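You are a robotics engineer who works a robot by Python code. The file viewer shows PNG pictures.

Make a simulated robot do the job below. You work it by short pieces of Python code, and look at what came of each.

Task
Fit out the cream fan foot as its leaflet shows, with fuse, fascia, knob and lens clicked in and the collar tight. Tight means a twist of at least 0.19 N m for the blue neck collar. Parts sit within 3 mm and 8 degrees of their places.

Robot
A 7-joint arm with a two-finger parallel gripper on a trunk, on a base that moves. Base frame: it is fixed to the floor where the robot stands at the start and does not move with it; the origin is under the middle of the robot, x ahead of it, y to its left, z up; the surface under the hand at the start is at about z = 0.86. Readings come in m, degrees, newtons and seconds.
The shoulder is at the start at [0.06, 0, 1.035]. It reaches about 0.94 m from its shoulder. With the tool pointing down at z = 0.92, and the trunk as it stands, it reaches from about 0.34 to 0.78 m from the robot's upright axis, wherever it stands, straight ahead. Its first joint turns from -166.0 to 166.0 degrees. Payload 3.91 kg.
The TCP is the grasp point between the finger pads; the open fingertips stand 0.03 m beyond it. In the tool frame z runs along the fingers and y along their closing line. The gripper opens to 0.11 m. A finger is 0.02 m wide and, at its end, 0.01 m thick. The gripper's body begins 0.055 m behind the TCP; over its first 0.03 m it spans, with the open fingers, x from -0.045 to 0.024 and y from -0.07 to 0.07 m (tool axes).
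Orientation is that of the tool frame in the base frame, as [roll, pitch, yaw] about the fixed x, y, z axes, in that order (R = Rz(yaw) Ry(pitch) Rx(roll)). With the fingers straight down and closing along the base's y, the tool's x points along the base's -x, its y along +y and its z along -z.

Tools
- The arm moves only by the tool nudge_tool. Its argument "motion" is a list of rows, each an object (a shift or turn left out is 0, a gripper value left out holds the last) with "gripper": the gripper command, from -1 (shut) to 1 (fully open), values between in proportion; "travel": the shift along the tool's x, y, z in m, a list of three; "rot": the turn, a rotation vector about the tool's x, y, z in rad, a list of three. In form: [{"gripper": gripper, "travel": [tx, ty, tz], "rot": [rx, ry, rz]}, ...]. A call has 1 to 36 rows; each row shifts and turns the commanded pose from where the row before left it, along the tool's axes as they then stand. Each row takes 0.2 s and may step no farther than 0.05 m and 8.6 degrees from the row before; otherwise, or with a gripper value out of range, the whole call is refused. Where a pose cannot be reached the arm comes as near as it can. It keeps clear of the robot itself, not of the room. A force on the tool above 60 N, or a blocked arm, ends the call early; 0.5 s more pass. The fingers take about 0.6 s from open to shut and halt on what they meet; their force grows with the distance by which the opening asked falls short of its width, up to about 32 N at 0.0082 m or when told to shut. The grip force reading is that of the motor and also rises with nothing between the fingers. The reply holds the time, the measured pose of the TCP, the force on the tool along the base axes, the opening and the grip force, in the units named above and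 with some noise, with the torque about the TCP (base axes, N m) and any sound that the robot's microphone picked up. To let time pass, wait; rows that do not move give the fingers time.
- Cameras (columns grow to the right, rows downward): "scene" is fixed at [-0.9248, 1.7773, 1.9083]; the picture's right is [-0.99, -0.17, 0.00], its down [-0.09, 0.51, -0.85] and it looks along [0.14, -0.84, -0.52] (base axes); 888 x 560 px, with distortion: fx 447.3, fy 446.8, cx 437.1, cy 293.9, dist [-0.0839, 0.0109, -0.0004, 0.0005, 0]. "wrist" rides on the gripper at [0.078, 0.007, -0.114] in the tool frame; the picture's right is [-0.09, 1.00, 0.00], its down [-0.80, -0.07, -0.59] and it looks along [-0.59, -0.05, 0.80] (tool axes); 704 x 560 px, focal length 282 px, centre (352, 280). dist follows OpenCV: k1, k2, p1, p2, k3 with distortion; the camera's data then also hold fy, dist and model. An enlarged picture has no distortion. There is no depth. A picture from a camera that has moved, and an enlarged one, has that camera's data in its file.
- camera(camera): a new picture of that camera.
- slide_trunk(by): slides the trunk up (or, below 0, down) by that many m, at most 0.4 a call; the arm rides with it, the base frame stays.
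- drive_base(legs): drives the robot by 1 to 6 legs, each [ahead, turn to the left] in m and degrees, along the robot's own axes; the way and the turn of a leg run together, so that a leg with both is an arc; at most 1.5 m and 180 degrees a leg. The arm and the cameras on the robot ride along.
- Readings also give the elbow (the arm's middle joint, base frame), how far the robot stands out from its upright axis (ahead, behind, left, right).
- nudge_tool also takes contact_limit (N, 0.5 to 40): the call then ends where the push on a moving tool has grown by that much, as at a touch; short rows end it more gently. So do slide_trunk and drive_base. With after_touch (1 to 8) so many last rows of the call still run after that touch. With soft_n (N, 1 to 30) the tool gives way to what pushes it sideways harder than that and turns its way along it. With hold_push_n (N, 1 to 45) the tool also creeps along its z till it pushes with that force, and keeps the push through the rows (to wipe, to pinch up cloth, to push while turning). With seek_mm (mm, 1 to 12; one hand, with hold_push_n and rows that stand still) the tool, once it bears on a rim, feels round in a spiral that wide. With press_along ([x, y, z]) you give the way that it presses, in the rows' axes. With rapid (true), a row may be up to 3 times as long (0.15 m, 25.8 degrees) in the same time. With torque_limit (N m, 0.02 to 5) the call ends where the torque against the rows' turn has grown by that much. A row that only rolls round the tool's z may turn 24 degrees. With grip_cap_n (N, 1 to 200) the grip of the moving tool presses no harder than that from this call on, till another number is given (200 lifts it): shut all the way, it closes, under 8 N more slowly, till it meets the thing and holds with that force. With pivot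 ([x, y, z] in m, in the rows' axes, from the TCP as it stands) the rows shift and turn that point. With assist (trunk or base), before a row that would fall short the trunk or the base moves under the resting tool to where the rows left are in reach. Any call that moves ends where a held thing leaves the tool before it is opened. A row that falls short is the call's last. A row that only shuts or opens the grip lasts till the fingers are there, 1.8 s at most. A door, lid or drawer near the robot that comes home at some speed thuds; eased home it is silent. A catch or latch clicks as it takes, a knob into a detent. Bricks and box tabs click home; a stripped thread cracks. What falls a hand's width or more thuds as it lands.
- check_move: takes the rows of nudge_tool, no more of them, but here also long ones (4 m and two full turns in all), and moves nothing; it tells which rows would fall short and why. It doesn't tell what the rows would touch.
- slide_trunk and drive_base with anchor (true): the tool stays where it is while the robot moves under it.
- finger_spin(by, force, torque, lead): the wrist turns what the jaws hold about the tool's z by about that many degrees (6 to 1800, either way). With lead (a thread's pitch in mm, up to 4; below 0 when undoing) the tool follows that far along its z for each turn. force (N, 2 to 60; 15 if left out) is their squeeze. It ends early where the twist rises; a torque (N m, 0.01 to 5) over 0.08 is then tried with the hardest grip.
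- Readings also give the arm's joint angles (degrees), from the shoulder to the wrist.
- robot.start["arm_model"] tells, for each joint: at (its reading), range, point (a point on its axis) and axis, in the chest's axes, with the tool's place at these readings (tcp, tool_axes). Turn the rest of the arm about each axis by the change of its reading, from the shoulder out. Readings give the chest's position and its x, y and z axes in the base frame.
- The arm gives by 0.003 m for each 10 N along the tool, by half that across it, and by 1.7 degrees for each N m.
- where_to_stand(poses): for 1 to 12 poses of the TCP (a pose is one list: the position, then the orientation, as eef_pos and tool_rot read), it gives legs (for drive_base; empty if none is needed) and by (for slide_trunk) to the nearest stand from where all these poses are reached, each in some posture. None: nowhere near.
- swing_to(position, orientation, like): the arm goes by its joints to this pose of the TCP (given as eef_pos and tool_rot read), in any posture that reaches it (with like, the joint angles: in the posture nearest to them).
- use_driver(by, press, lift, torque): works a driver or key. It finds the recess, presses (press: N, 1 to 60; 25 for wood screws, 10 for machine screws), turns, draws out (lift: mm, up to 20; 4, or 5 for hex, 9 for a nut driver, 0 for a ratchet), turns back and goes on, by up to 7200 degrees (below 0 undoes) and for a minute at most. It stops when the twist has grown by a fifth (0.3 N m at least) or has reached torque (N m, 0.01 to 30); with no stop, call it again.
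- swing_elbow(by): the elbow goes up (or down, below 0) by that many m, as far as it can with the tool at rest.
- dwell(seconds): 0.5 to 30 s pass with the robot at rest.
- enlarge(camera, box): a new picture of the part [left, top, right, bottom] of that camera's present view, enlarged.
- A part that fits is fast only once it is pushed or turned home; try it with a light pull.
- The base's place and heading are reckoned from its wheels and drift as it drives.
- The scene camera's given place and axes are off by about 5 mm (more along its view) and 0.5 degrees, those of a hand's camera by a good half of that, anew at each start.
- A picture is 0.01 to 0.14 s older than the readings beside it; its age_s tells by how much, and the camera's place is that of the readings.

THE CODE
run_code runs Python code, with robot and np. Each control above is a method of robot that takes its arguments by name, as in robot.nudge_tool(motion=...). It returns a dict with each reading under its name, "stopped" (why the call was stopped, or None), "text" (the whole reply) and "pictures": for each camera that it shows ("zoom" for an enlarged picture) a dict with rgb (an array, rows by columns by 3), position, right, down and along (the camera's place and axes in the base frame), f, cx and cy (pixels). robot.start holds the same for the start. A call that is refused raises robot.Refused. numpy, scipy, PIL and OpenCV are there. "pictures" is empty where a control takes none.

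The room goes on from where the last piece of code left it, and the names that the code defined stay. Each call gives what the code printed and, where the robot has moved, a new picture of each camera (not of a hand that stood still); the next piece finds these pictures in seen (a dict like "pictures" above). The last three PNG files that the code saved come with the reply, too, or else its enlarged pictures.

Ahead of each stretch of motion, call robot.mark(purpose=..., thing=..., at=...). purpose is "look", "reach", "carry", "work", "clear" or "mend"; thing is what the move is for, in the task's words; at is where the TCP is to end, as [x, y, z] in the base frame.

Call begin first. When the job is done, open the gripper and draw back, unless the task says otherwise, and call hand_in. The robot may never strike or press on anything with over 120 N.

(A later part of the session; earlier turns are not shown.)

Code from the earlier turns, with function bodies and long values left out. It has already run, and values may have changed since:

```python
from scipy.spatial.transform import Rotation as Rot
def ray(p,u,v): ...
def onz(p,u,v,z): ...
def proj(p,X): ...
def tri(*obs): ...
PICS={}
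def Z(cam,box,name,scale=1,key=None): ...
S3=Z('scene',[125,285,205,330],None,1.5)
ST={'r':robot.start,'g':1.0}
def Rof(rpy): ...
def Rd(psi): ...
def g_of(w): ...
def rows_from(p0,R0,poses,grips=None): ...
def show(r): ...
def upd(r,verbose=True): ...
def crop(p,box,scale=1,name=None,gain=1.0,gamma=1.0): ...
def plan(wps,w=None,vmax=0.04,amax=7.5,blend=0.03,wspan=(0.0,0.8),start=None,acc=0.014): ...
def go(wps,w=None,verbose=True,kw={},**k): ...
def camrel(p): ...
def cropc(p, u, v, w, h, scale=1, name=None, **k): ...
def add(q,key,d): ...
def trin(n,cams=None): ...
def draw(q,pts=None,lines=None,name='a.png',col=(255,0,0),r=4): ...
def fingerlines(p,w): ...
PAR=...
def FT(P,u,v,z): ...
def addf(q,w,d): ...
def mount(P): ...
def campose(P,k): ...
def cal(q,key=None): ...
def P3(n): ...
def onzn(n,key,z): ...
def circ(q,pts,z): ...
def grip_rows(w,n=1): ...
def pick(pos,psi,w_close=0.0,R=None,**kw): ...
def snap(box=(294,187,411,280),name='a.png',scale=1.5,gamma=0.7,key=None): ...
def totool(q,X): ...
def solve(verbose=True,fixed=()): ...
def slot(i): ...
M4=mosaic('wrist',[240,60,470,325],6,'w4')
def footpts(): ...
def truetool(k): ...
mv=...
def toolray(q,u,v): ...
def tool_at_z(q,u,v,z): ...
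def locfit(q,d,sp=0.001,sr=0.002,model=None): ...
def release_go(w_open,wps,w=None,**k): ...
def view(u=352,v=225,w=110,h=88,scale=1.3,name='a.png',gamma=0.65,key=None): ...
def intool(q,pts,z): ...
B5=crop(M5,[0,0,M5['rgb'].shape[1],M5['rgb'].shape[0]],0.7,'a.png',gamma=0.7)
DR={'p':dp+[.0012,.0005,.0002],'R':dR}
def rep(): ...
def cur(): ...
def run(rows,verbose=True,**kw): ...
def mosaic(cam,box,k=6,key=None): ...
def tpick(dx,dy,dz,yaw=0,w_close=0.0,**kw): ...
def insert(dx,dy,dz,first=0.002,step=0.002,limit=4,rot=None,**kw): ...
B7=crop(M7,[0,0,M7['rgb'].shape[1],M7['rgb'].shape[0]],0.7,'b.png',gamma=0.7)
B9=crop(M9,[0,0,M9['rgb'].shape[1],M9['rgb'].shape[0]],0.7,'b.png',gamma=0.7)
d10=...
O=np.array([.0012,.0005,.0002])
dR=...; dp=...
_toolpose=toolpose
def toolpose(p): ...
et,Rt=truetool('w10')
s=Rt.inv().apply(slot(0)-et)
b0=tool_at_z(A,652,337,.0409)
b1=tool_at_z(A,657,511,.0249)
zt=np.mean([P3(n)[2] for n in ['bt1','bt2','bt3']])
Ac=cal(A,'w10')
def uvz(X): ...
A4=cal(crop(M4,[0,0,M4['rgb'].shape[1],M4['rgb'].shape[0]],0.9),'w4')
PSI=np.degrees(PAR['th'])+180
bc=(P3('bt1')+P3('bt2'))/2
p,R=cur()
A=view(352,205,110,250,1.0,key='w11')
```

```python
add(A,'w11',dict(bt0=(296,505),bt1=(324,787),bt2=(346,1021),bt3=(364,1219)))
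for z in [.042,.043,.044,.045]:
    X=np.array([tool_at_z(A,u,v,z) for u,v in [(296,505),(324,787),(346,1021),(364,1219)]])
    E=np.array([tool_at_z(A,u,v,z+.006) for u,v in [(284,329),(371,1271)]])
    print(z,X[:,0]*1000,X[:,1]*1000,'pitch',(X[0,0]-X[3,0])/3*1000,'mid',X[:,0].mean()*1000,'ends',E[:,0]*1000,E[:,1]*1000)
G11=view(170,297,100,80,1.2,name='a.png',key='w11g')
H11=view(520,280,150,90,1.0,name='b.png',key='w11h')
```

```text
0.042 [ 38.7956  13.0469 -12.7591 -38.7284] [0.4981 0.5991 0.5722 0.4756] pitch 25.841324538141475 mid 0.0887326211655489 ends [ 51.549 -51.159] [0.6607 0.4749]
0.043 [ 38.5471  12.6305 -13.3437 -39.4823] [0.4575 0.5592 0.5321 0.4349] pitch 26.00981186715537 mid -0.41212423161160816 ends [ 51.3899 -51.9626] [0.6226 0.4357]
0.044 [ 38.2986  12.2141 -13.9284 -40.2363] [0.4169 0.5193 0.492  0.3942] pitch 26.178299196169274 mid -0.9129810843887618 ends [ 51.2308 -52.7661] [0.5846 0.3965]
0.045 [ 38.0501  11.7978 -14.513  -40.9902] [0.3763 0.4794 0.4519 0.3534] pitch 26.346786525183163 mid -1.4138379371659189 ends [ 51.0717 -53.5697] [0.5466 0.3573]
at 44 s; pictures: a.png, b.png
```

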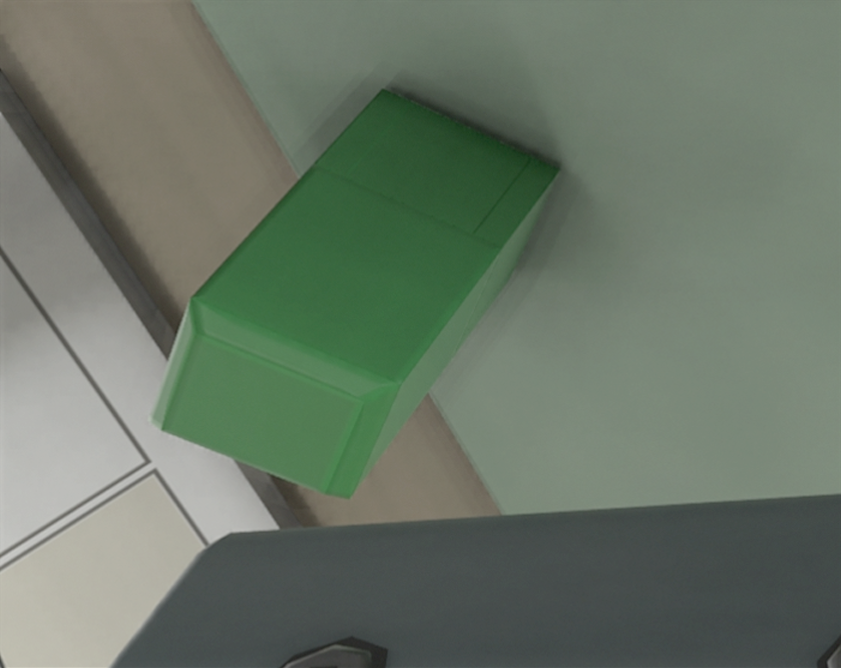

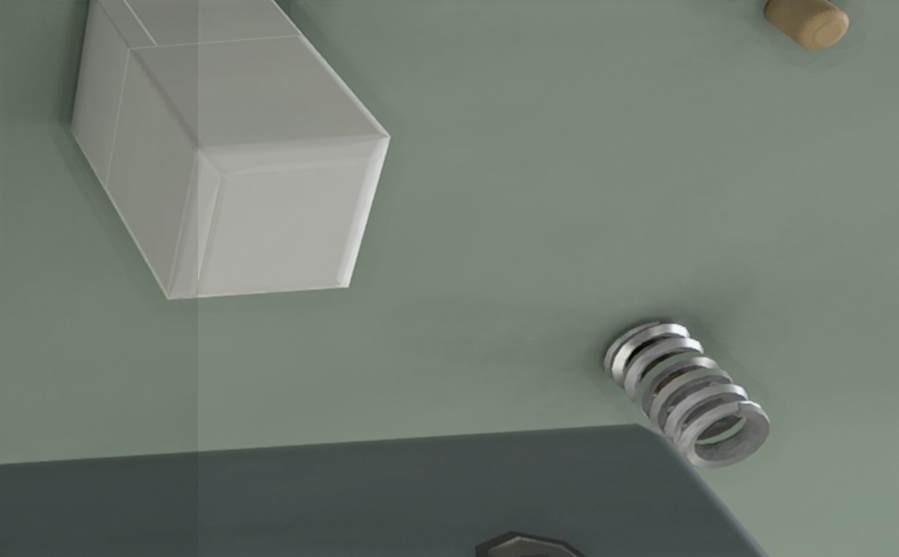

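```python
add(H11,'w11h',dict(spb=(725,435),peg2=(829,35)))
add(G11,'w11g',dict(grbA=(384,89),grbB=(560,167)))
r=tpick(-0.0004,0.0006,0.025)
assert 0.003<r['gripper_width']<0.006
barp=FT(PAR,0.039,-0.0518,0.891)
tgt=barp+[0,0,0.004+0.0355]
p,R=cur()
robot.mark(purpose='carry',thing='latch bar',at=list(tgt-[0,0,.012]))
r=go([(p+[0,0,.06],R),([tgt[0],tgt[1],0.966],Rd(PSI)),(tgt,Rd(PSI))],blend=0.02)
A=view(325,205,220,250,0.9,key='w12')
```

```text
clock: 45.4 | eef_pos: [0.5244, 0.3954, 0.9056] | tool_rot: [179.9, -0.1, -74.2] | ft_force: [-0.1, -0.6, 0.1] | mean force: [0.14, 0.15, 0.07] | torque: [-0.04, 0.01, 0.03] | gripper_width: 0.0042 | finger_force: 32.2 | joint angles: [-30.3, 46.6, 16.8, 78.3, -14.6, 57.3, -55.7] | joints allow a turn about the tool's z of: [270.0, -140.0]
  rep-DR mm [ 0.1 -2.1 -0.1] deg [-0.2   0.05 -0.11] rep [0.5231 0.3945 0.9069]
  at [0.523  0.3966 0.907 ] [-180.       0.     -74.151]
clock: 48.0 | eef_pos: [0.5582, 0.1728, 0.9292] | tool_rot: [179.9, -0.1, -74.2] | ft_force: [0.3, -0.2, 0.8] | torque: [-0.02, 0.04, 0.03] | gripper_width: 0.0042 | finger_force: 32.5 | joint angles: [-8.0, 33.6, 15.3, 98.0, -11.2, 50.0, -77.7] | joints allow a turn about the tool's z of: [300.0, -130.0]
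  rep-DR mm [ 0.9 -1.2 -1.1] deg [-0.01 -0.05 -0.03] rep [0.5588 0.1727 0.9294]
  rows 11 err mm [0. 0. 0.] deg [0. 0. 0.]
at 48 s; pictures: scene, wrist, a.png
```

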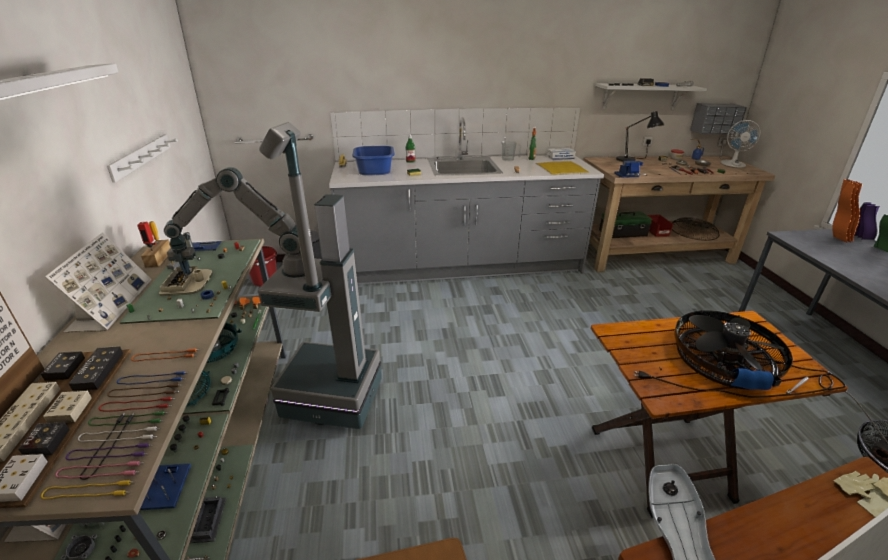

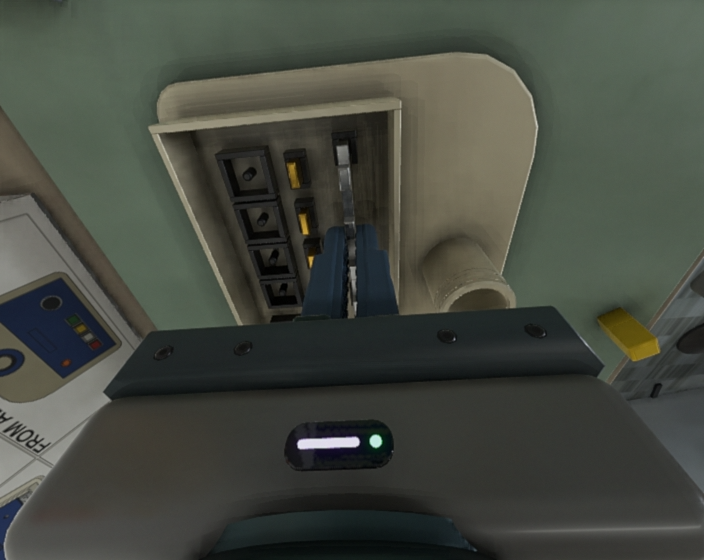

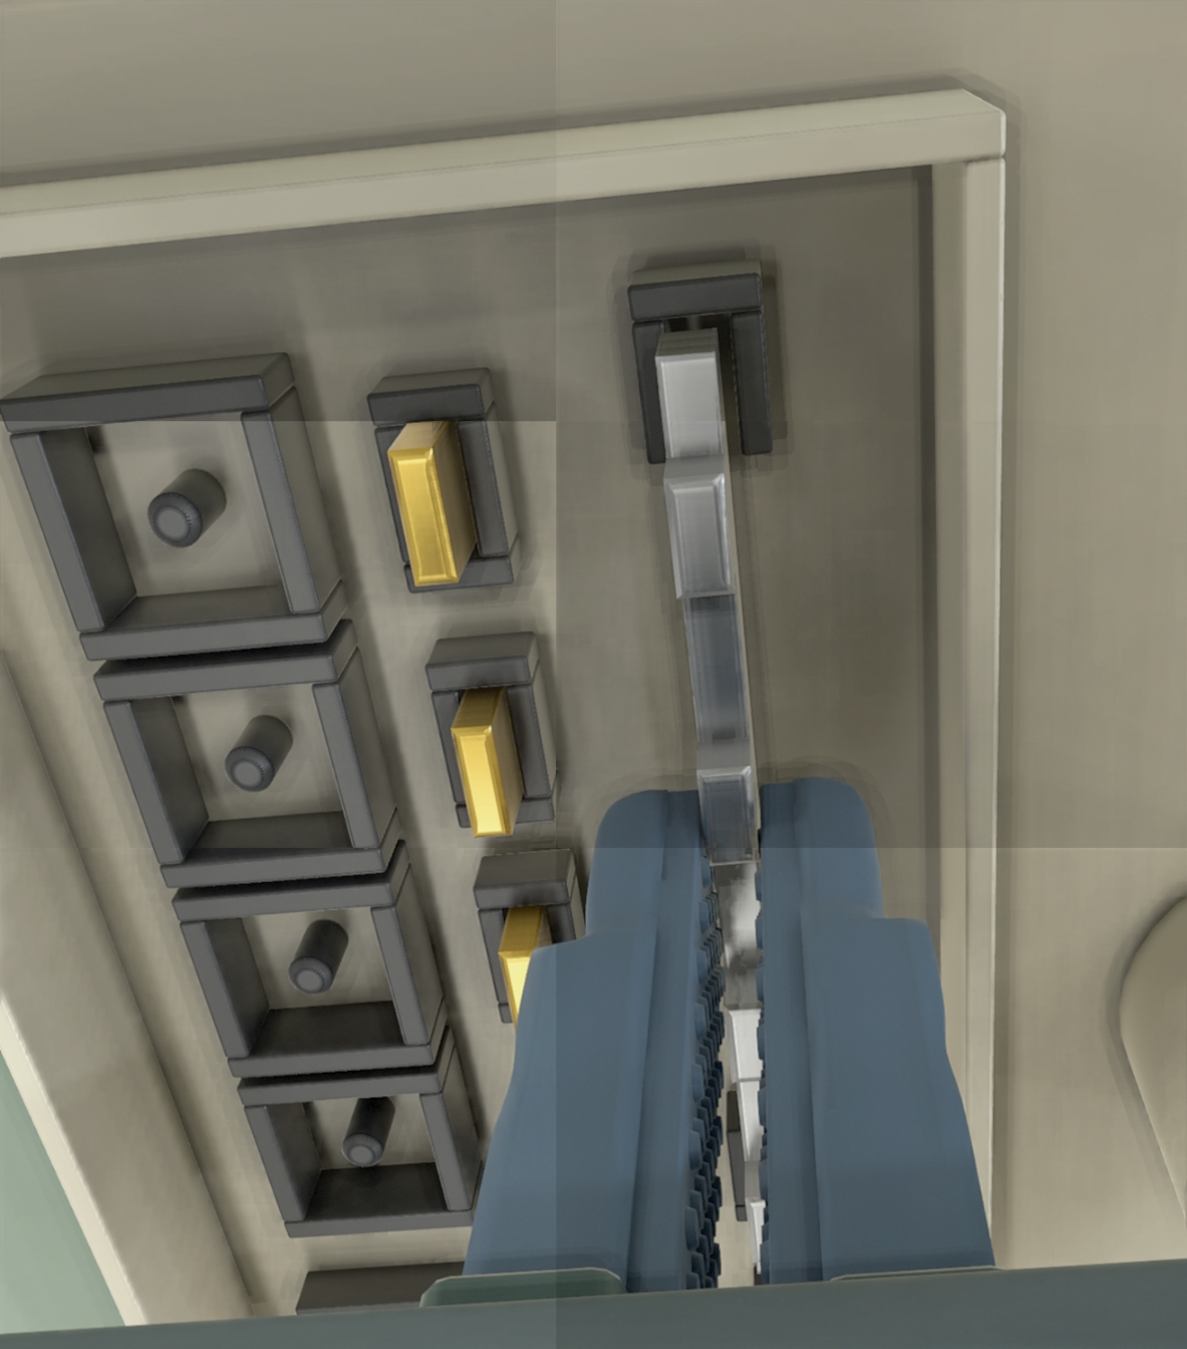

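```python
d12=dict(pin0=(172,521),pin1=(247,771),pin2=(311,976),pin3=(362,1150),k0FL=(1,406),k0BL=(262,376),k0FR=(88,660),k0BR=(326,641),k1FL=(94,678),k1BL=(331,654),k1FR=(167,888),k1BR=(383,870),k2FL=(173,902),k2BL=(387,882),k2FR=(234,1076),k2BR=(433,1064),k3FL=(239,1089),k3BL=(436,1074),k3FR=(290,1237),s0FL=(368,395),s0BL=(480,386),s0FR=(410,592),s0BR=(513,582),s1FL=(426,668),s1BL=(529,658),s2FL=(474,890),s2BL=(570,881),boxBL=(1005,112))
add(A,'w12',d12); solve(False)
et,Rt=truetool('w12'); print(et,cur()[0],Rt.as_euler('xyz',degrees=True))
Ac=cal(A,'w12')
print('holder',[uvz(onz(Ac,u,v,.891)) for u,v in [(628,287),(762,274),(648,464),(772,453),(665,321),(732,313)]])
for n,u in [('near',-.0133),('mid',.039),('far',.0913)]: print(n,Rt.inv().apply(FT(PAR,u,-.0518,.891)-et)*1000)
for z in [.017,.018,.019]:
    X=np.array([tool_at_z(A,u,v,z) for u,v in [(700,537),(727,815)]]);print(z,X.ravel()*1000,'end top',tool_at_z(A,687,355,z+.006)*1000,'end bot',tool_at_z(A,691,332,z+.0175)*1000)
for z in [.897,.8985,.9]:
    print(z,[uvz(onz(Ac,u,v,z)) for u,v in [(410,452),(436,582),(472,729),(492,835)]])
```

```text
rms 0.84 worst [('pin0', 'w4', np.float64(2.8)), ('k0FL', 'w12', np.float64(2.6)), ('fasc1', 's0', np.float64(2.4)), ('pin1', 'w4', np.float64(2.1)), ('k0BR', 'w1', np.float64(2.1)), ('s2BL', 'w12', np.float64(2.0))] fing [-0.2 -0.3 -0.1  1.1  0.1 -0.7 -0.3 -1.2  0.1  1.6 -0.1 -1.5  0.   0.3  0.2  0.7]
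[0.5588 0.1735 0.9299] [0.5579 0.1739 0.9305] [179.9854  -0.0811 -74.1058]
holder [array([-16. , -45.7, 891. ]), array([-16. , -57.6, 891. ]), array([ -1. , -45.7, 891. ]), array([ -1. , -57.4, 891. ]), array([-13. , -48.7, 891. ]), array([-13.2, -54.7, 891. ])]
near [51.517   0.894  38.9677]
mid [-0.7829  0.8608 38.8937]
far [-53.0829   0.8277  38.8196]
0.017 [38.6026  0.0882 17.     13.1496 -0.0213 17.    ] end top [51.347   0.2171 23.    ] end bot [50.9629  0.2044 34.5   ]
0.018 [38.304   0.0363 18.     12.6527 -0.0741 18.    ] end top [51.1565  0.1685 24.    ] end bot [50.7848  0.1596 35.5   ]
0.019 [38.0054 -0.0156 19.     12.1559 -0.1269 19.    ] end top [50.9661  0.1198 25.    ] end bot [50.6067  0.1147 36.5   ]
0.897 [array([ -5.4, -24.9, 897. ]), array([  6.4, -24.8, 897. ]), array([ 21.3, -25.4, 897. ]), array([ 33.1, -25.3, 897. ])]
0.8985 [array([ -5.7, -25.2, 898.5]), array([  5.9, -25.2, 898.5]), array([ 20.7, -25.7, 898.5]), array([ 32.4, -25.6, 898.5])]
0.9 [array([ -6.1, -25.6, 900. ]), array([  5.5, -25.5, 900. ]), array([ 20. , -26.1, 900. ]), array([ 31.7, -25.9, 900. ])]
at 48 s; pictures: none, as the robot has not moved
```

```python
r=insert(-0.0003,0.0008,0.0123,first=0.0015)
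A=view(345,185,110,160,1.0)
```

```text
clock: 49.8 | eef_pos: [0.5572, 0.1736, 0.9177] | tool_rot: [-179.9, -0.2, -74.3] | ft_force: [2.0, -0.2, 0.5] | torque: [0.02, -0.07, -0.02] | gripper_width: 0.0042 | finger_force: 31.8 | joint angles: [-8.1, 34.3, 15.1, 98.8, -11.6, 48.2, -77.3] | joints allow a turn about the tool's z of: [300.0, -130.0]
  rep-DR mm [ 0.6 -1.2 -0.1] deg [-0.04 -0.13 -0.22] rep [0.5577 0.1728 0.9181]
  went (tool, mm) [-0.4  1.  11.3]
at 50 s; pictures: scene, wrist, a.png
```

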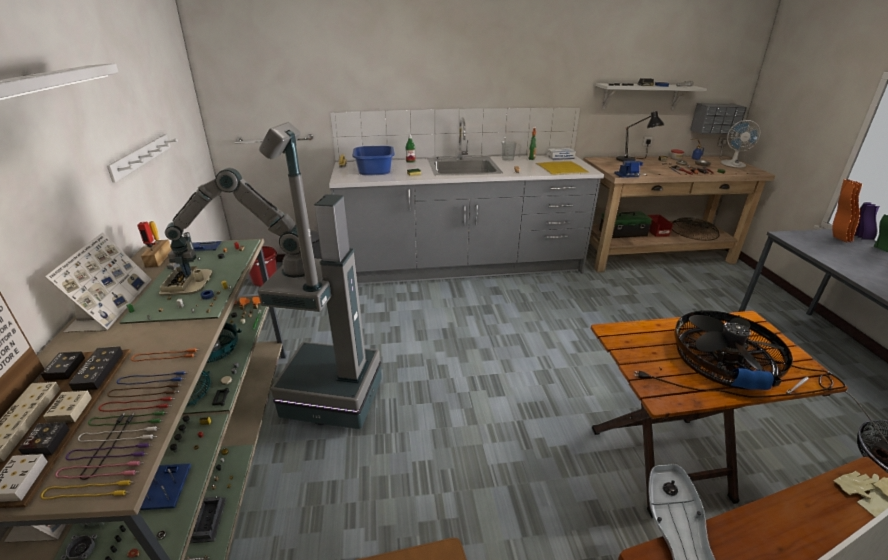

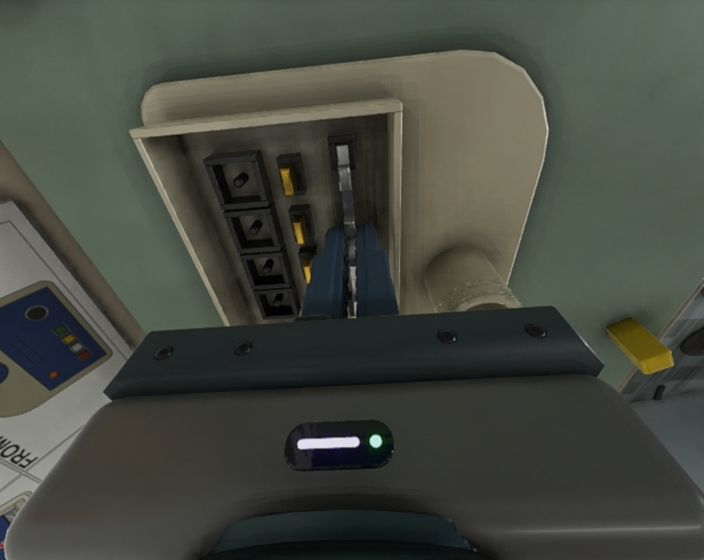

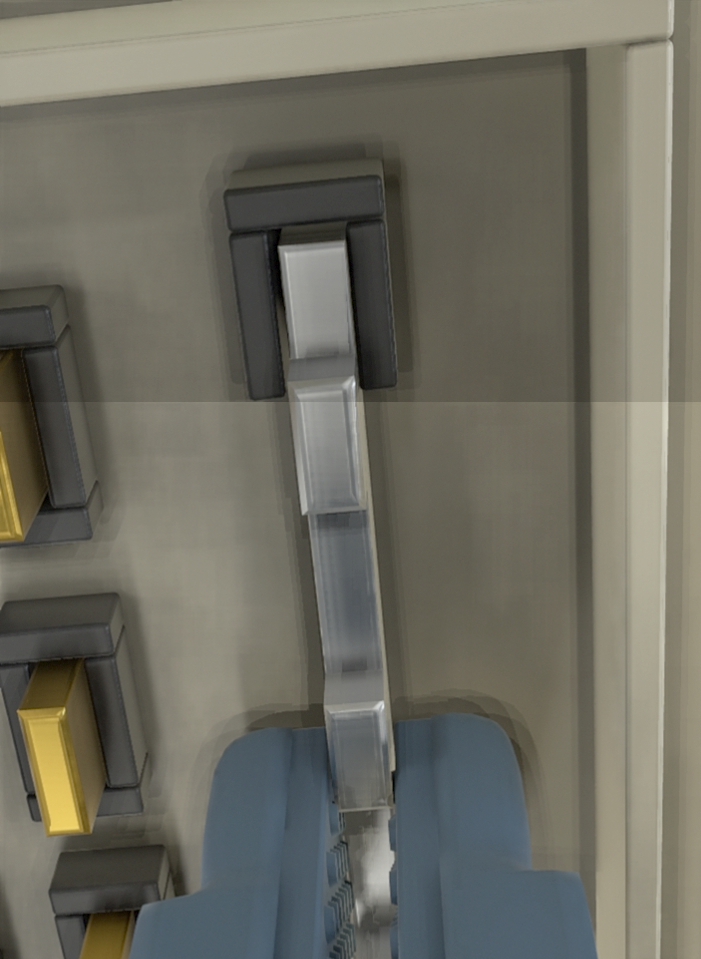

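```python
s=P3('spc'); p,R=cur()
robot.mark(purpose='reach',thing='first spring',at=[s[0],s[1],0.911])
r=release_go(0.0095,[(p+[0,0,.045],R),([s[0],s[1],0.963],Rd(PSI)),([s[0],s[1],0.932],Rd(PSI))],w=0.02,wspan=(0.3,0.7),blend=0.025)
A=view(key='w13')
G13=view(110,150,220,170,0.7,name='b.png',key='w13g')
```

```text
clock: 53.3 | eef_pos: [0.5206, 0.504, 0.932] | tool_rot: [180.0, 0.1, -74.4] | ft_force: [0.8, 0.0, -0.3] | torque: [0.02, -0.02, -0.03] | gripper_width: 0.0195 | finger_force: 0.0 | joint angles: [-40.6, 57.8, 16.7, 51.5, -14.7, 72.5, -51.5] | joints allow a turn about the tool's z of: [250.0, -130.0]
  rep-DR mm [ 3.  -2.1 -0.4] deg [ 0.14 -0.02 -0.27] rep [0.523  0.5028 0.9316]
  err mm [0. 0. 0.]
at 53 s; pictures: scene, wrist, a.png, b.png
```

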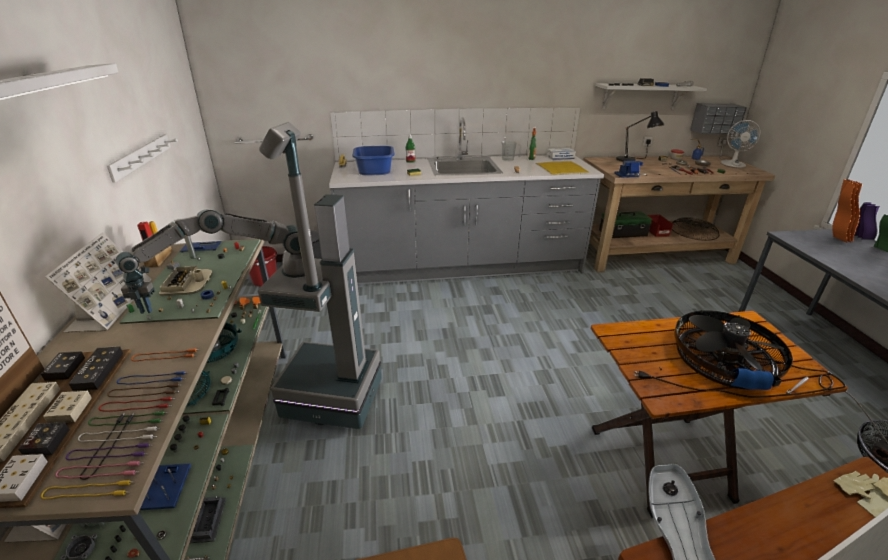

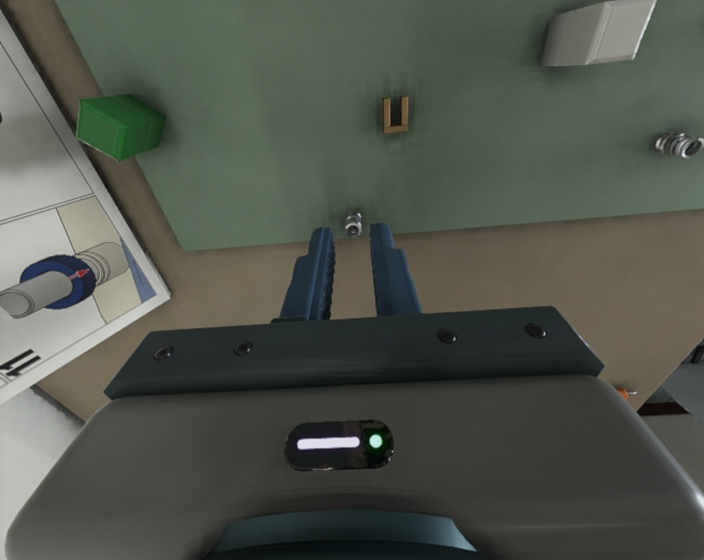

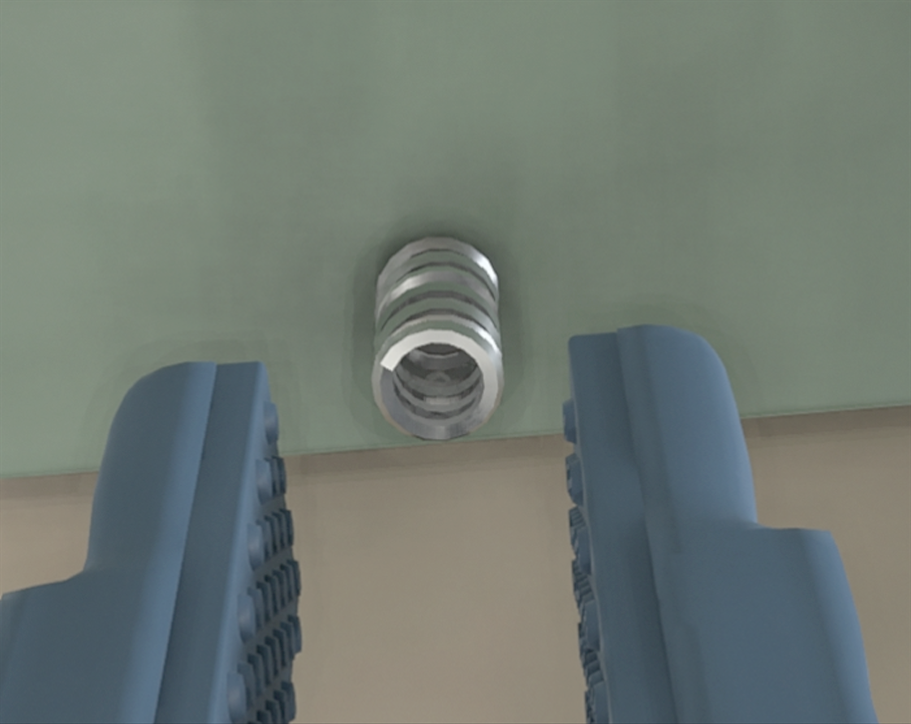

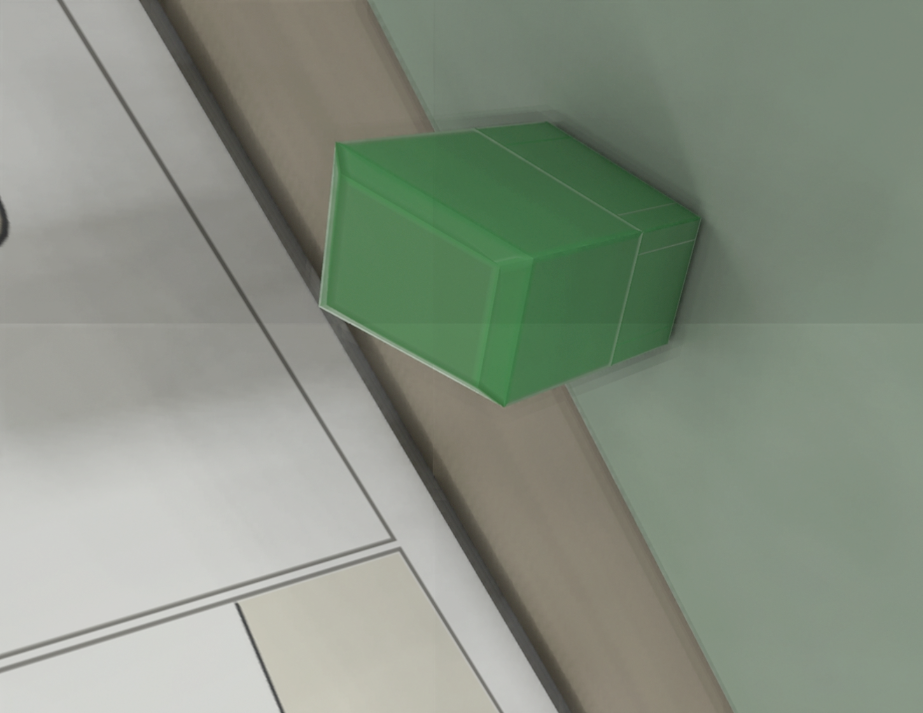

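```python
add(G13,'w13g',dict(grbA=(549,122),grbB=(700,217),grbC=(669,343)))
add(A,'w13',dict(spc=(438,383)))
b=tool_at_z(A,438,383,0.0445); print(b*1000)
r=tpick(b[0],b[1]+0.0001,0.0205,w_close=0.006)
assert 0.007<r['gripper_width']<0.012
def pin(i): return FT(PAR,i*PAR['pitch'],0,PAR['zp'])
tgt=pin(3)+[0,0,0.004+0.040]
p,R=cur()
robot.mark(purpose='carry',thing='first spring',at=list(tgt-[0,0,.012]))
r=go([(p+[0,0,.055],R),([tgt[0],tgt[1],0.966],Rd(PSI)),(tgt,Rd(PSI))],blend=0.02)
A=view(365,195,110,176,1.1,key='w14')
```

```text
[-0.1588  0.7145 44.5   ]
clock: 54.7 | eef_pos: [0.5195, 0.505, 0.9115] | tool_rot: [180.0, 0.2, -74.3] | ft_force: [0.2, 0.3, 0.1] | mean force: [-0.13, -0.08, 0.03] | torque: [0.0, 0.06, -0.01] | gripper_width: 0.0094 | finger_force: 13.1 | joint angles: [-40.5, 58.5, 16.6, 53.4, -14.9, 69.8, -51.1] | joints allow a turn about the tool's z of: [250.0, -130.0]
  rep-DR mm [ 1.6 -2.3 -0. ] deg [ 0.12  0.03 -0.18] rep [0.5208 0.5025 0.9115]
  at [0.5192 0.5048 0.9115] [-180.       0.     -74.151]
clock: 57.7 | eef_pos: [0.5977, 0.2234, 0.9382] | tool_rot: [180.0, 0.2, -74.3] | ft_force: [-0.5, 0.3, 0.4] | torque: [-0.01, 0.03, 0.01] | gripper_width: 0.0095 | finger_force: 13.0 | joint angles: [-12.7, 40.1, 15.3, 84.3, -11.5, 57.1, -74.9] | joints allow a turn about the tool's z of: [290.0, -130.0]
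  rep-DR mm [ 2.1 -0.8  0.9] deg [ 0.18  0.   -0.33] rep [0.5992 0.2244 0.9372]
  rows 13 err mm [0. 0. 0.] deg [-0. -0. -0.]
at 58 s; pictures: scene, wrist, a.png
```

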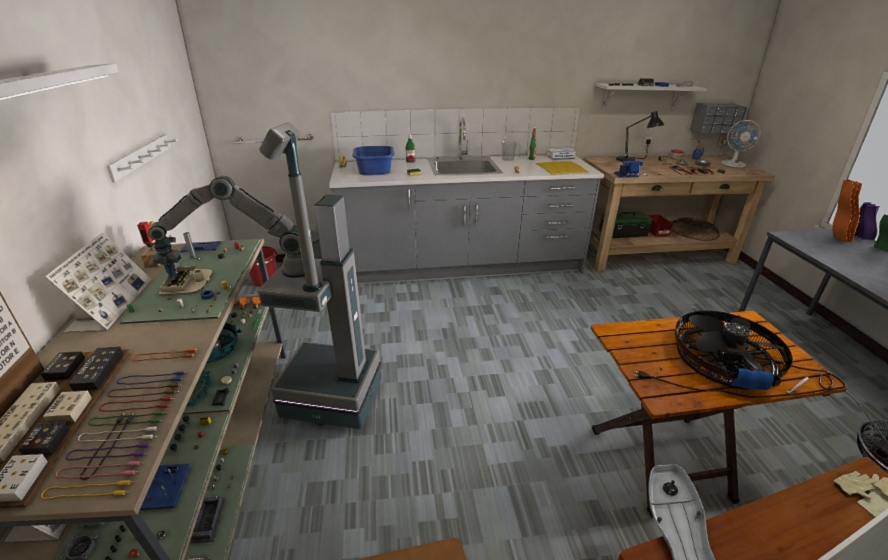

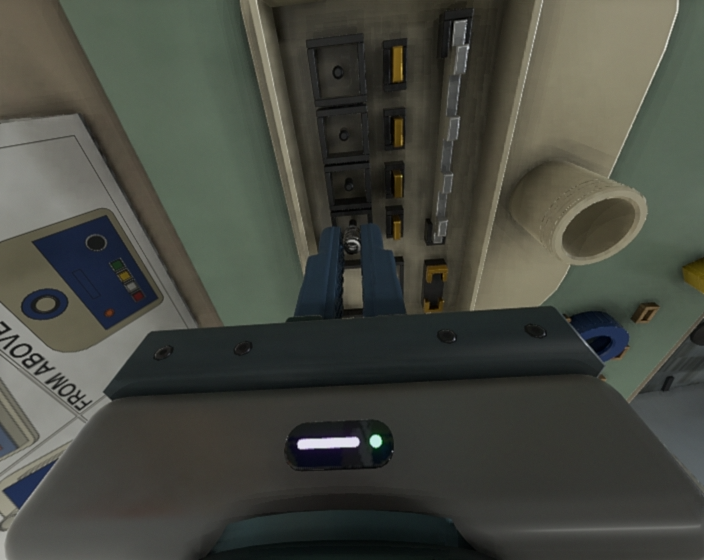

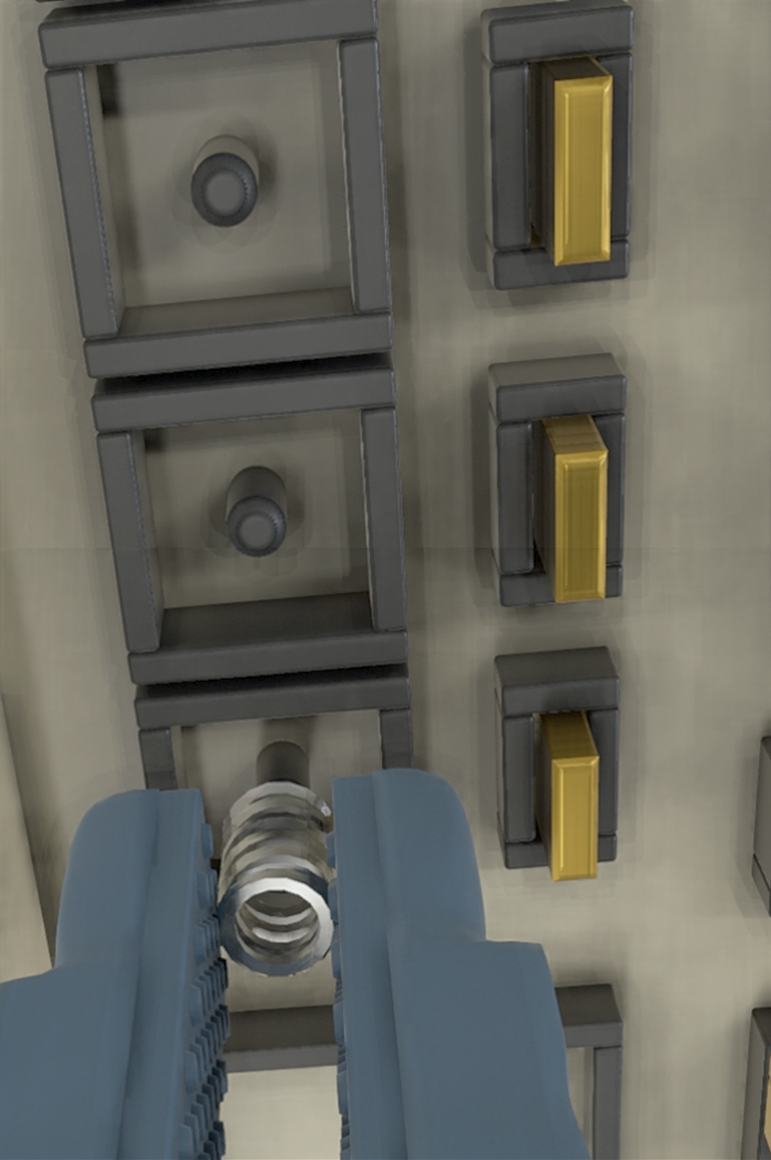

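```python
def fitview(A,key,d):
    add(A,key,d); 
    e,R=locfit(A,d,np.array([0.0008,0.0008,0.0004]),0.002); print('fit',e,'DR',cur()[0]); return e,R
d14=dict(pin1=(224,190),pin2=(256,527),k1FL=(38,18),k1FR=(86,379),k1BR=(391,352),k2FL=(91,398),k2BL=(394,368),k2FR=(131,685),k2BR=(408,662),k3FL=(135,699),k3BL=(410,677),s1FL=(488,22),s1BL=(633,8),s1FR=(496,290),s1BR=(629,277),s2FL=(496,388),s2BL=(626,376),s2FR=(501,607),s3FL=(501,686),s3BL=(620,678),s3FR=(505,869))
e,R=fitview(A,'w14',d14)
s=R.inv().apply(pin(3)-e); bt=tool_at_z(A,275,921,.024); bb=tool_at_z(A,277,781,.040)-[.0052,0,0]; print('pin',s*1000,'top',bt*1000,'bottom',bb*1000)
Ac=cal(A,'w14')
print([uvz(onz(Ac,u,v,.8985)) for u,v in [(583,170),(580,527),(574,818)]])
F14=view(425,270,110,88,1.3,name='b.png',key='w14f')
```

```text
locfit shift [ 0.5 -0.   1.5 -0.2  0.2  0.2] res [0.3 0.9 3.  1.7 2.2 0.4 1.1 0.7 0.8 1.7 1.3 1.3 1.  1.  0.8 0.5 0.4 0.5 1.4 0.5 0.2]
fit [0.5975 0.2253 0.9379] DR [0.597  0.2253 0.9364]
pin [-0.1639  0.4451 45.5162] top [ 0.1946 -0.1425 24.    ] bottom [-0.0184  0.46   40.    ]
[array([ 25.8, -26.6, 898.5]), array([ 51.5, -26.6, 898.5]), array([ 77.2, -26.3, 898.5])]
at 58 s; pictures: b.png
```

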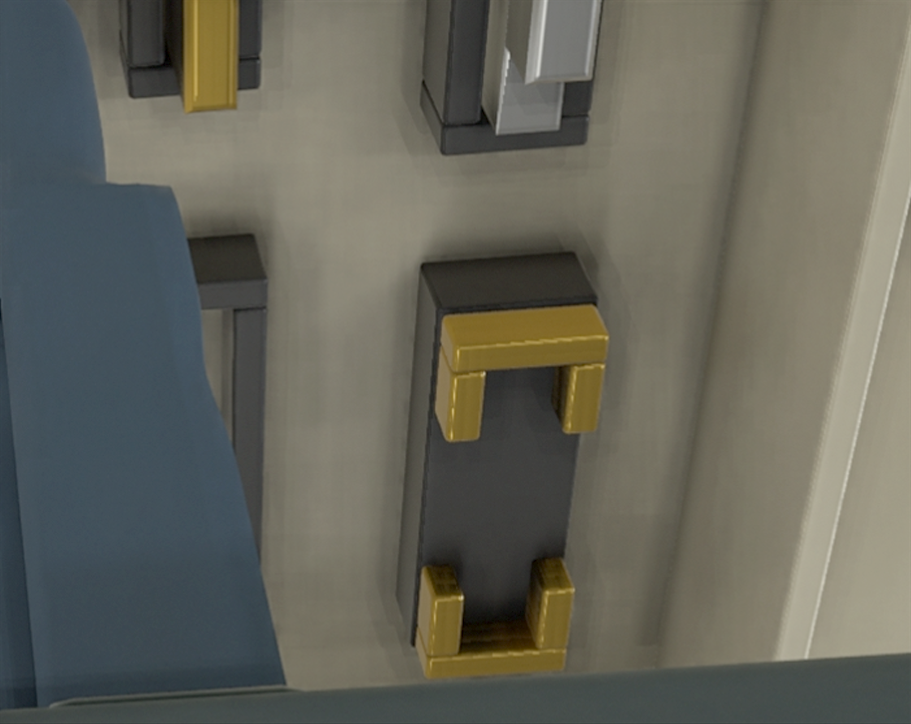

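```python
r=insert(-0.0001,0.0001,0.0127,limit=3)
assert r['stopped'] is None and r['ft_force'][2]<3
s=P3('spb'); p,R=cur()
robot.mark(purpose='reach',thing='second spring',at=[s[0],s[1],0.911])
r=release_go(0.016,[(p+[0,0,.045],R),([s[0],s[1],0.966],Rd(PSI)),([s[0],s[1],0.932],Rd(PSI))],w=0.02,wspan=(0.3,0.7),blend=0.025)
A=view(key='w15')
Z('scene',[165,262,205,292],'b.png');
```

```text
clock: 59.9 | eef_pos: [0.5973, 0.2239, 0.923] | tool_rot: [180.0, 0.2, -74.3] | ft_force: [-0.4, -0.3, 0.6] | torque: [-0.01, 0.02, -0.03] | gripper_width: 0.0095 | finger_force: 13.0 | joint angles: [-12.8, 41.1, 15.1, 85.0, -11.9, 55.4, -74.6] | joints allow a turn about the tool's z of: [290.0, -130.0] | stopped in row 7: the force on the tool changed by as much as was asked; the commanded pose now lies on the row's line, as far along as the tool got
  rep-DR mm [ 2.1 -2.2 -0.2] deg [ 0.09  0.03 -0.29] rep [0.599  0.2232 0.9234]
  DR reset
  went (tool, mm) [ 1.3  0.5 13.8]
Traceback (most recent call last):
  File "code40", line 3, in <module>
    assert r['stopped'] is None and r['ft_force'][2]<3
           ^^^^^^^^^^^^^^^^^^^^^^^^^^^^^^^^^^^^^^^^^^^
AssertionError
at 60 s; pictures: scene, wrist
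```

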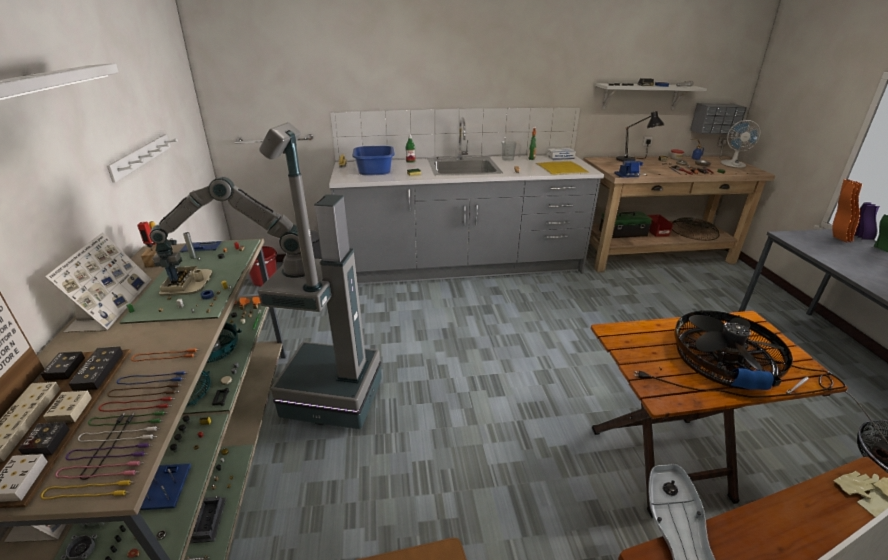

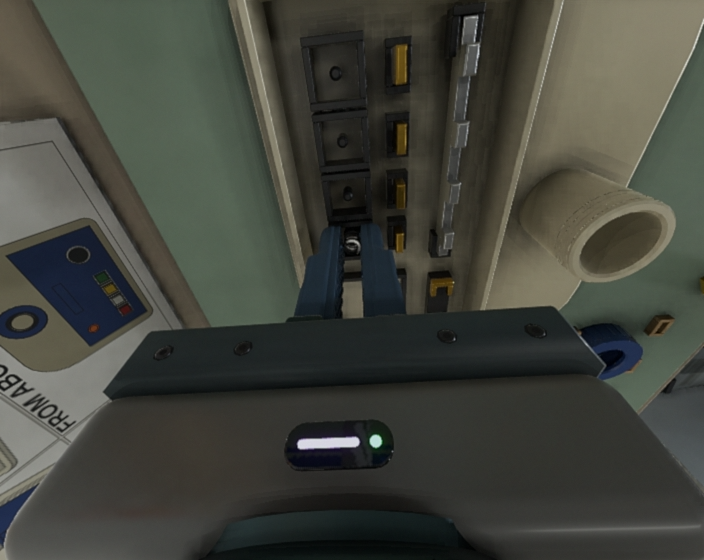

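```python
DR['p']=np.array([0.5969,0.2254,0.9241])
import re
OFFS=[]
def run(rows,verbose=True,**kw):
    e0,_=rep(); p0,R0=cur()
    r=robot.nudge_tool(motion=rows,**kw)
    m=re.search(r'stopped in row (\d+)',r['text']); n=int(m.group(1)) if m else len(rows)
    upd(r,verbose); e,R=rep()
    P=[p0];Q=[R0]
    for row in rows[:n]:
        if 'gripper' in row: ST['g']=row['gripper']
        P.append(P[-1]+Q[-1].apply(row.get('travel',[0,0,0]))); Q.append(Q[-1]*Rot.from_rotvec(row.get('rot',[0,0,0])))
    DR['p'],DR['R']=P[-1],Q[-1]
    est=(e+np.array(r['eef_pos'])+[.0008,-.0008,.0003])/2+[-.0008,.0013,.0007]
    if m or any(k in kw for k in('hold_push_n','soft_n','seek_mm')):
        ax=DR['R'].apply([0,0,1]); DR['p']=DR['p']+ax*((est-DR['p'])@ax); print('  DR z from reading')
    print('  est-DR mm',np.round((est-DR['p'])*1000,1),'deg',np.round(np.degrees((R*DR['R'].inv()).as_rotvec()),2),'DR',DR['p'])
    OFFS.append(est-DR['p'])
    if np.linalg.norm(est-DR['p'])>0.004: DR['p']=est; print('  DR reset')
    if np.degrees((R*DR['R'].inv()).magnitude())>1.2: DR['R']=R; print('  DR rot reset')
    return r
s=P3('spb'); p,R=cur()
robot.mark(purpose='reach',thing='second spring',at=[s[0],s[1],0.911])
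r=release_go(0.016,[(p+[0,0,.045],R),([s[0],s[1],0.966],Rd(PSI)),([s[0],s[1],0.932],Rd(PSI))],w=0.02,wspan=(0.3,0.7),blend=0.025)
A=view(key='w15')
Z('scene',[165,262,205,292],'b.png');
```

```text
clock: 63.4 | eef_pos: [0.3598, 0.4257, 0.9309] | tool_rot: [-179.9, 0.1, -74.3] | ft_force: [-0.4, 0.0, 0.2] | torque: [0.01, -0.01, -0.01] | gripper_width: 0.0204 | finger_force: 0.0 | joint angles: [-40.5, 33.0, 19.4, 99.4, -13.6, 49.9, -39.9] | joints allow a turn about the tool's z of: [270.0, -170.0]
  est-DR mm [ 0.9 -1.3 -0.4] deg [ 0.16 -0.05 -0.29] DR [0.3591 0.4272 0.932 ]
  err mm [0. 0. 0.]
at 63 s; pictures: scene, wrist, a.png, b.png
```

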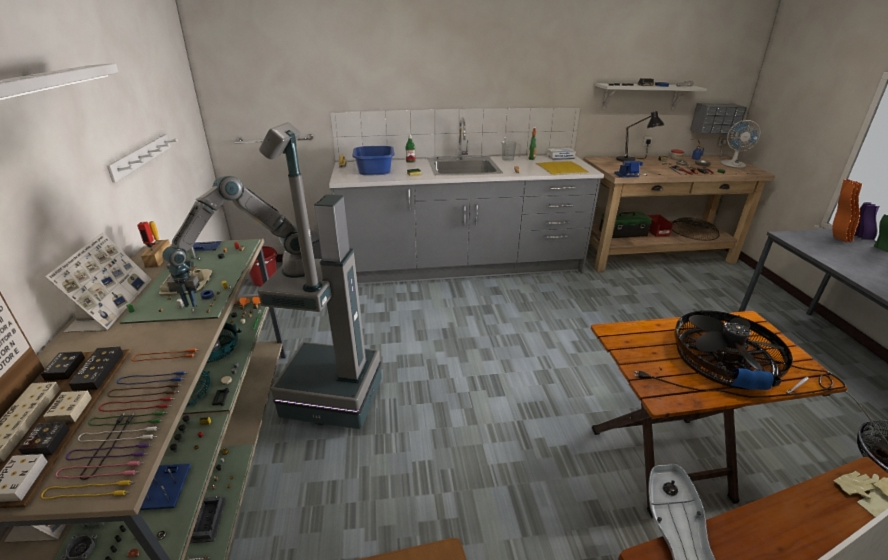

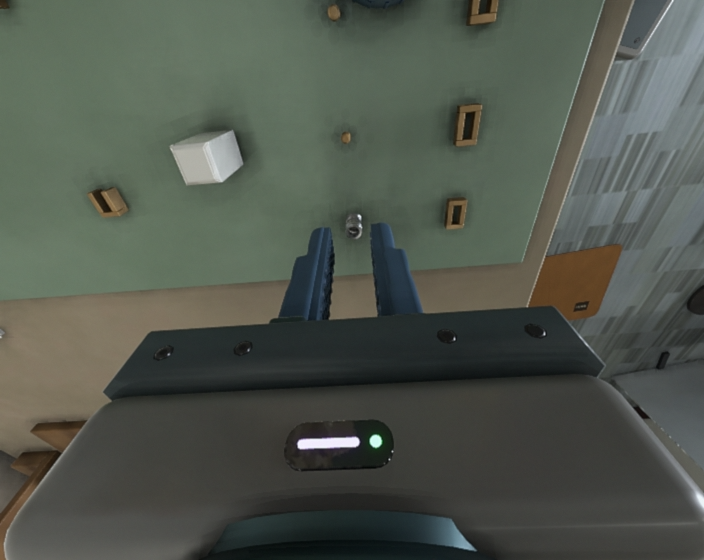

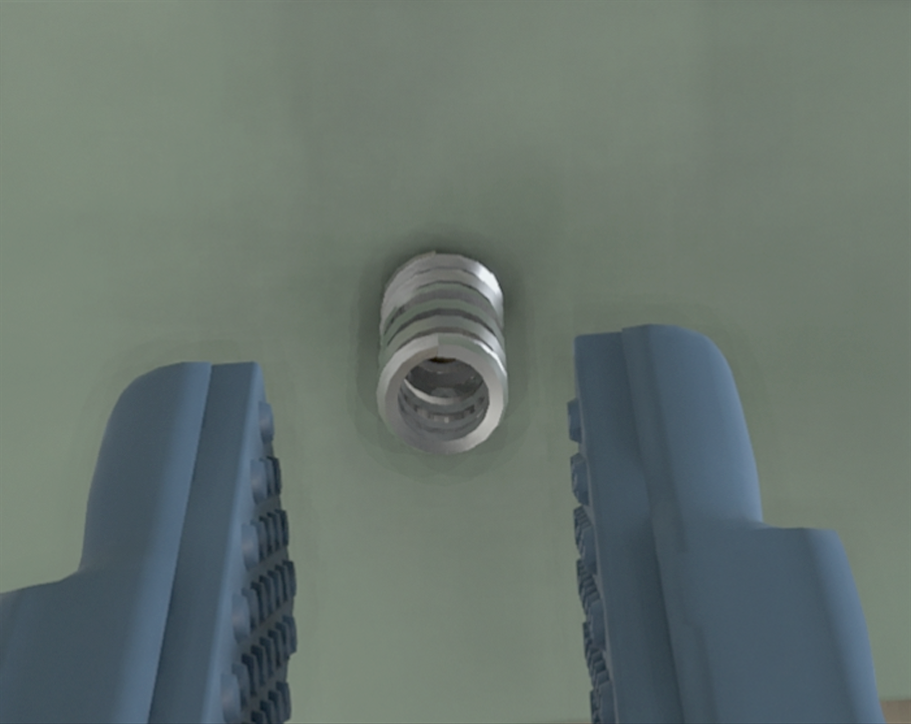

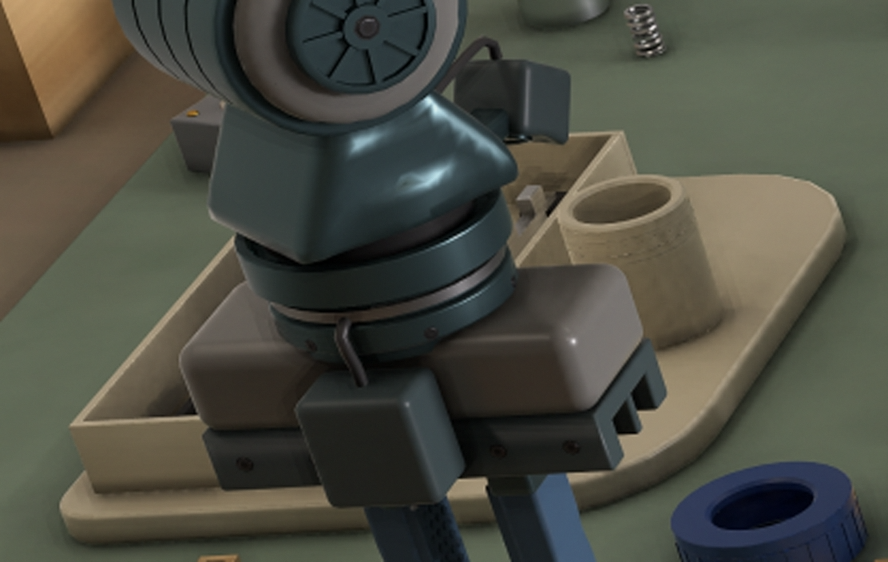

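```python
add(A,'w15',dict(spb=(443,397)))
H15=view(207,157,110,88,1.0,name='b.png',key='w15h')
b=tool_at_z(A,443,397,0.0445); print(b*1000)
r=tpick(b[0],b[1]+0.0001,0.020,w_close=0.006)
assert 0.007<r['gripper_width']<0.012
tgt=pin(2)+[0,0,0.004+0.040]
p,R=cur()
robot.mark(purpose='carry',thing='second spring',at=list(tgt-[0,0,.012]))
r=go([(p+[0,0,.055],R),([tgt[0],tgt[1],0.966],Rd(PSI)),(tgt,Rd(PSI))],blend=0.02)
A=view(365,195,110,176,1.1,key='w16')
```

```text
[-1.3908  1.0017 44.5   ]
clock: 65.3 | eef_pos: [0.3574, 0.4269, 0.9112] | tool_rot: [180.0, 0.1, -74.3] | ft_force: [-1.2, -0.9, 0.2] | mean force: [-0.2, -0.12, 0.34] | torque: [-0.01, -0.01, -0.03] | gripper_width: 0.01 | finger_force: 15.4 | joint angles: [-41.2, 34.7, 18.8, 100.2, -14.5, 47.5, -38.9] | joints allow a turn about the tool's z of: [270.0, -170.0]
  est-DR mm [-0.  -0.8  0.6] deg [ 0.08 -0.04 -0.18] DR [0.3576 0.4282 0.912 ]
  at [0.3576 0.4282 0.912 ] [-180.       0.     -74.151]
clock: 68.5 | eef_pos: [0.6054, 0.1991, 0.9349] | tool_rot: [-180.0, -0.2, -74.4] | ft_force: [0.6, 0.0, -0.1] | torque: [-0.02, -0.03, 0.02] | gripper_width: 0.01 | finger_force: 14.7 | joint angles: [-9.2, 40.1, 16.5, 85.0, -12.7, 56.7, -76.7] | joints allow a turn about the tool's z of: [290.0, -120.0]
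  est-DR mm [ 1.3 -1.3 -1. ] deg [-0.01 -0.1  -0.17] DR [0.6041 0.2004 0.9364]
  rows 14 err mm [0. 0. 0.] deg [-0.  0.  0.]
at 69 s; pictures: scene, wrist, b.png, a.png
```

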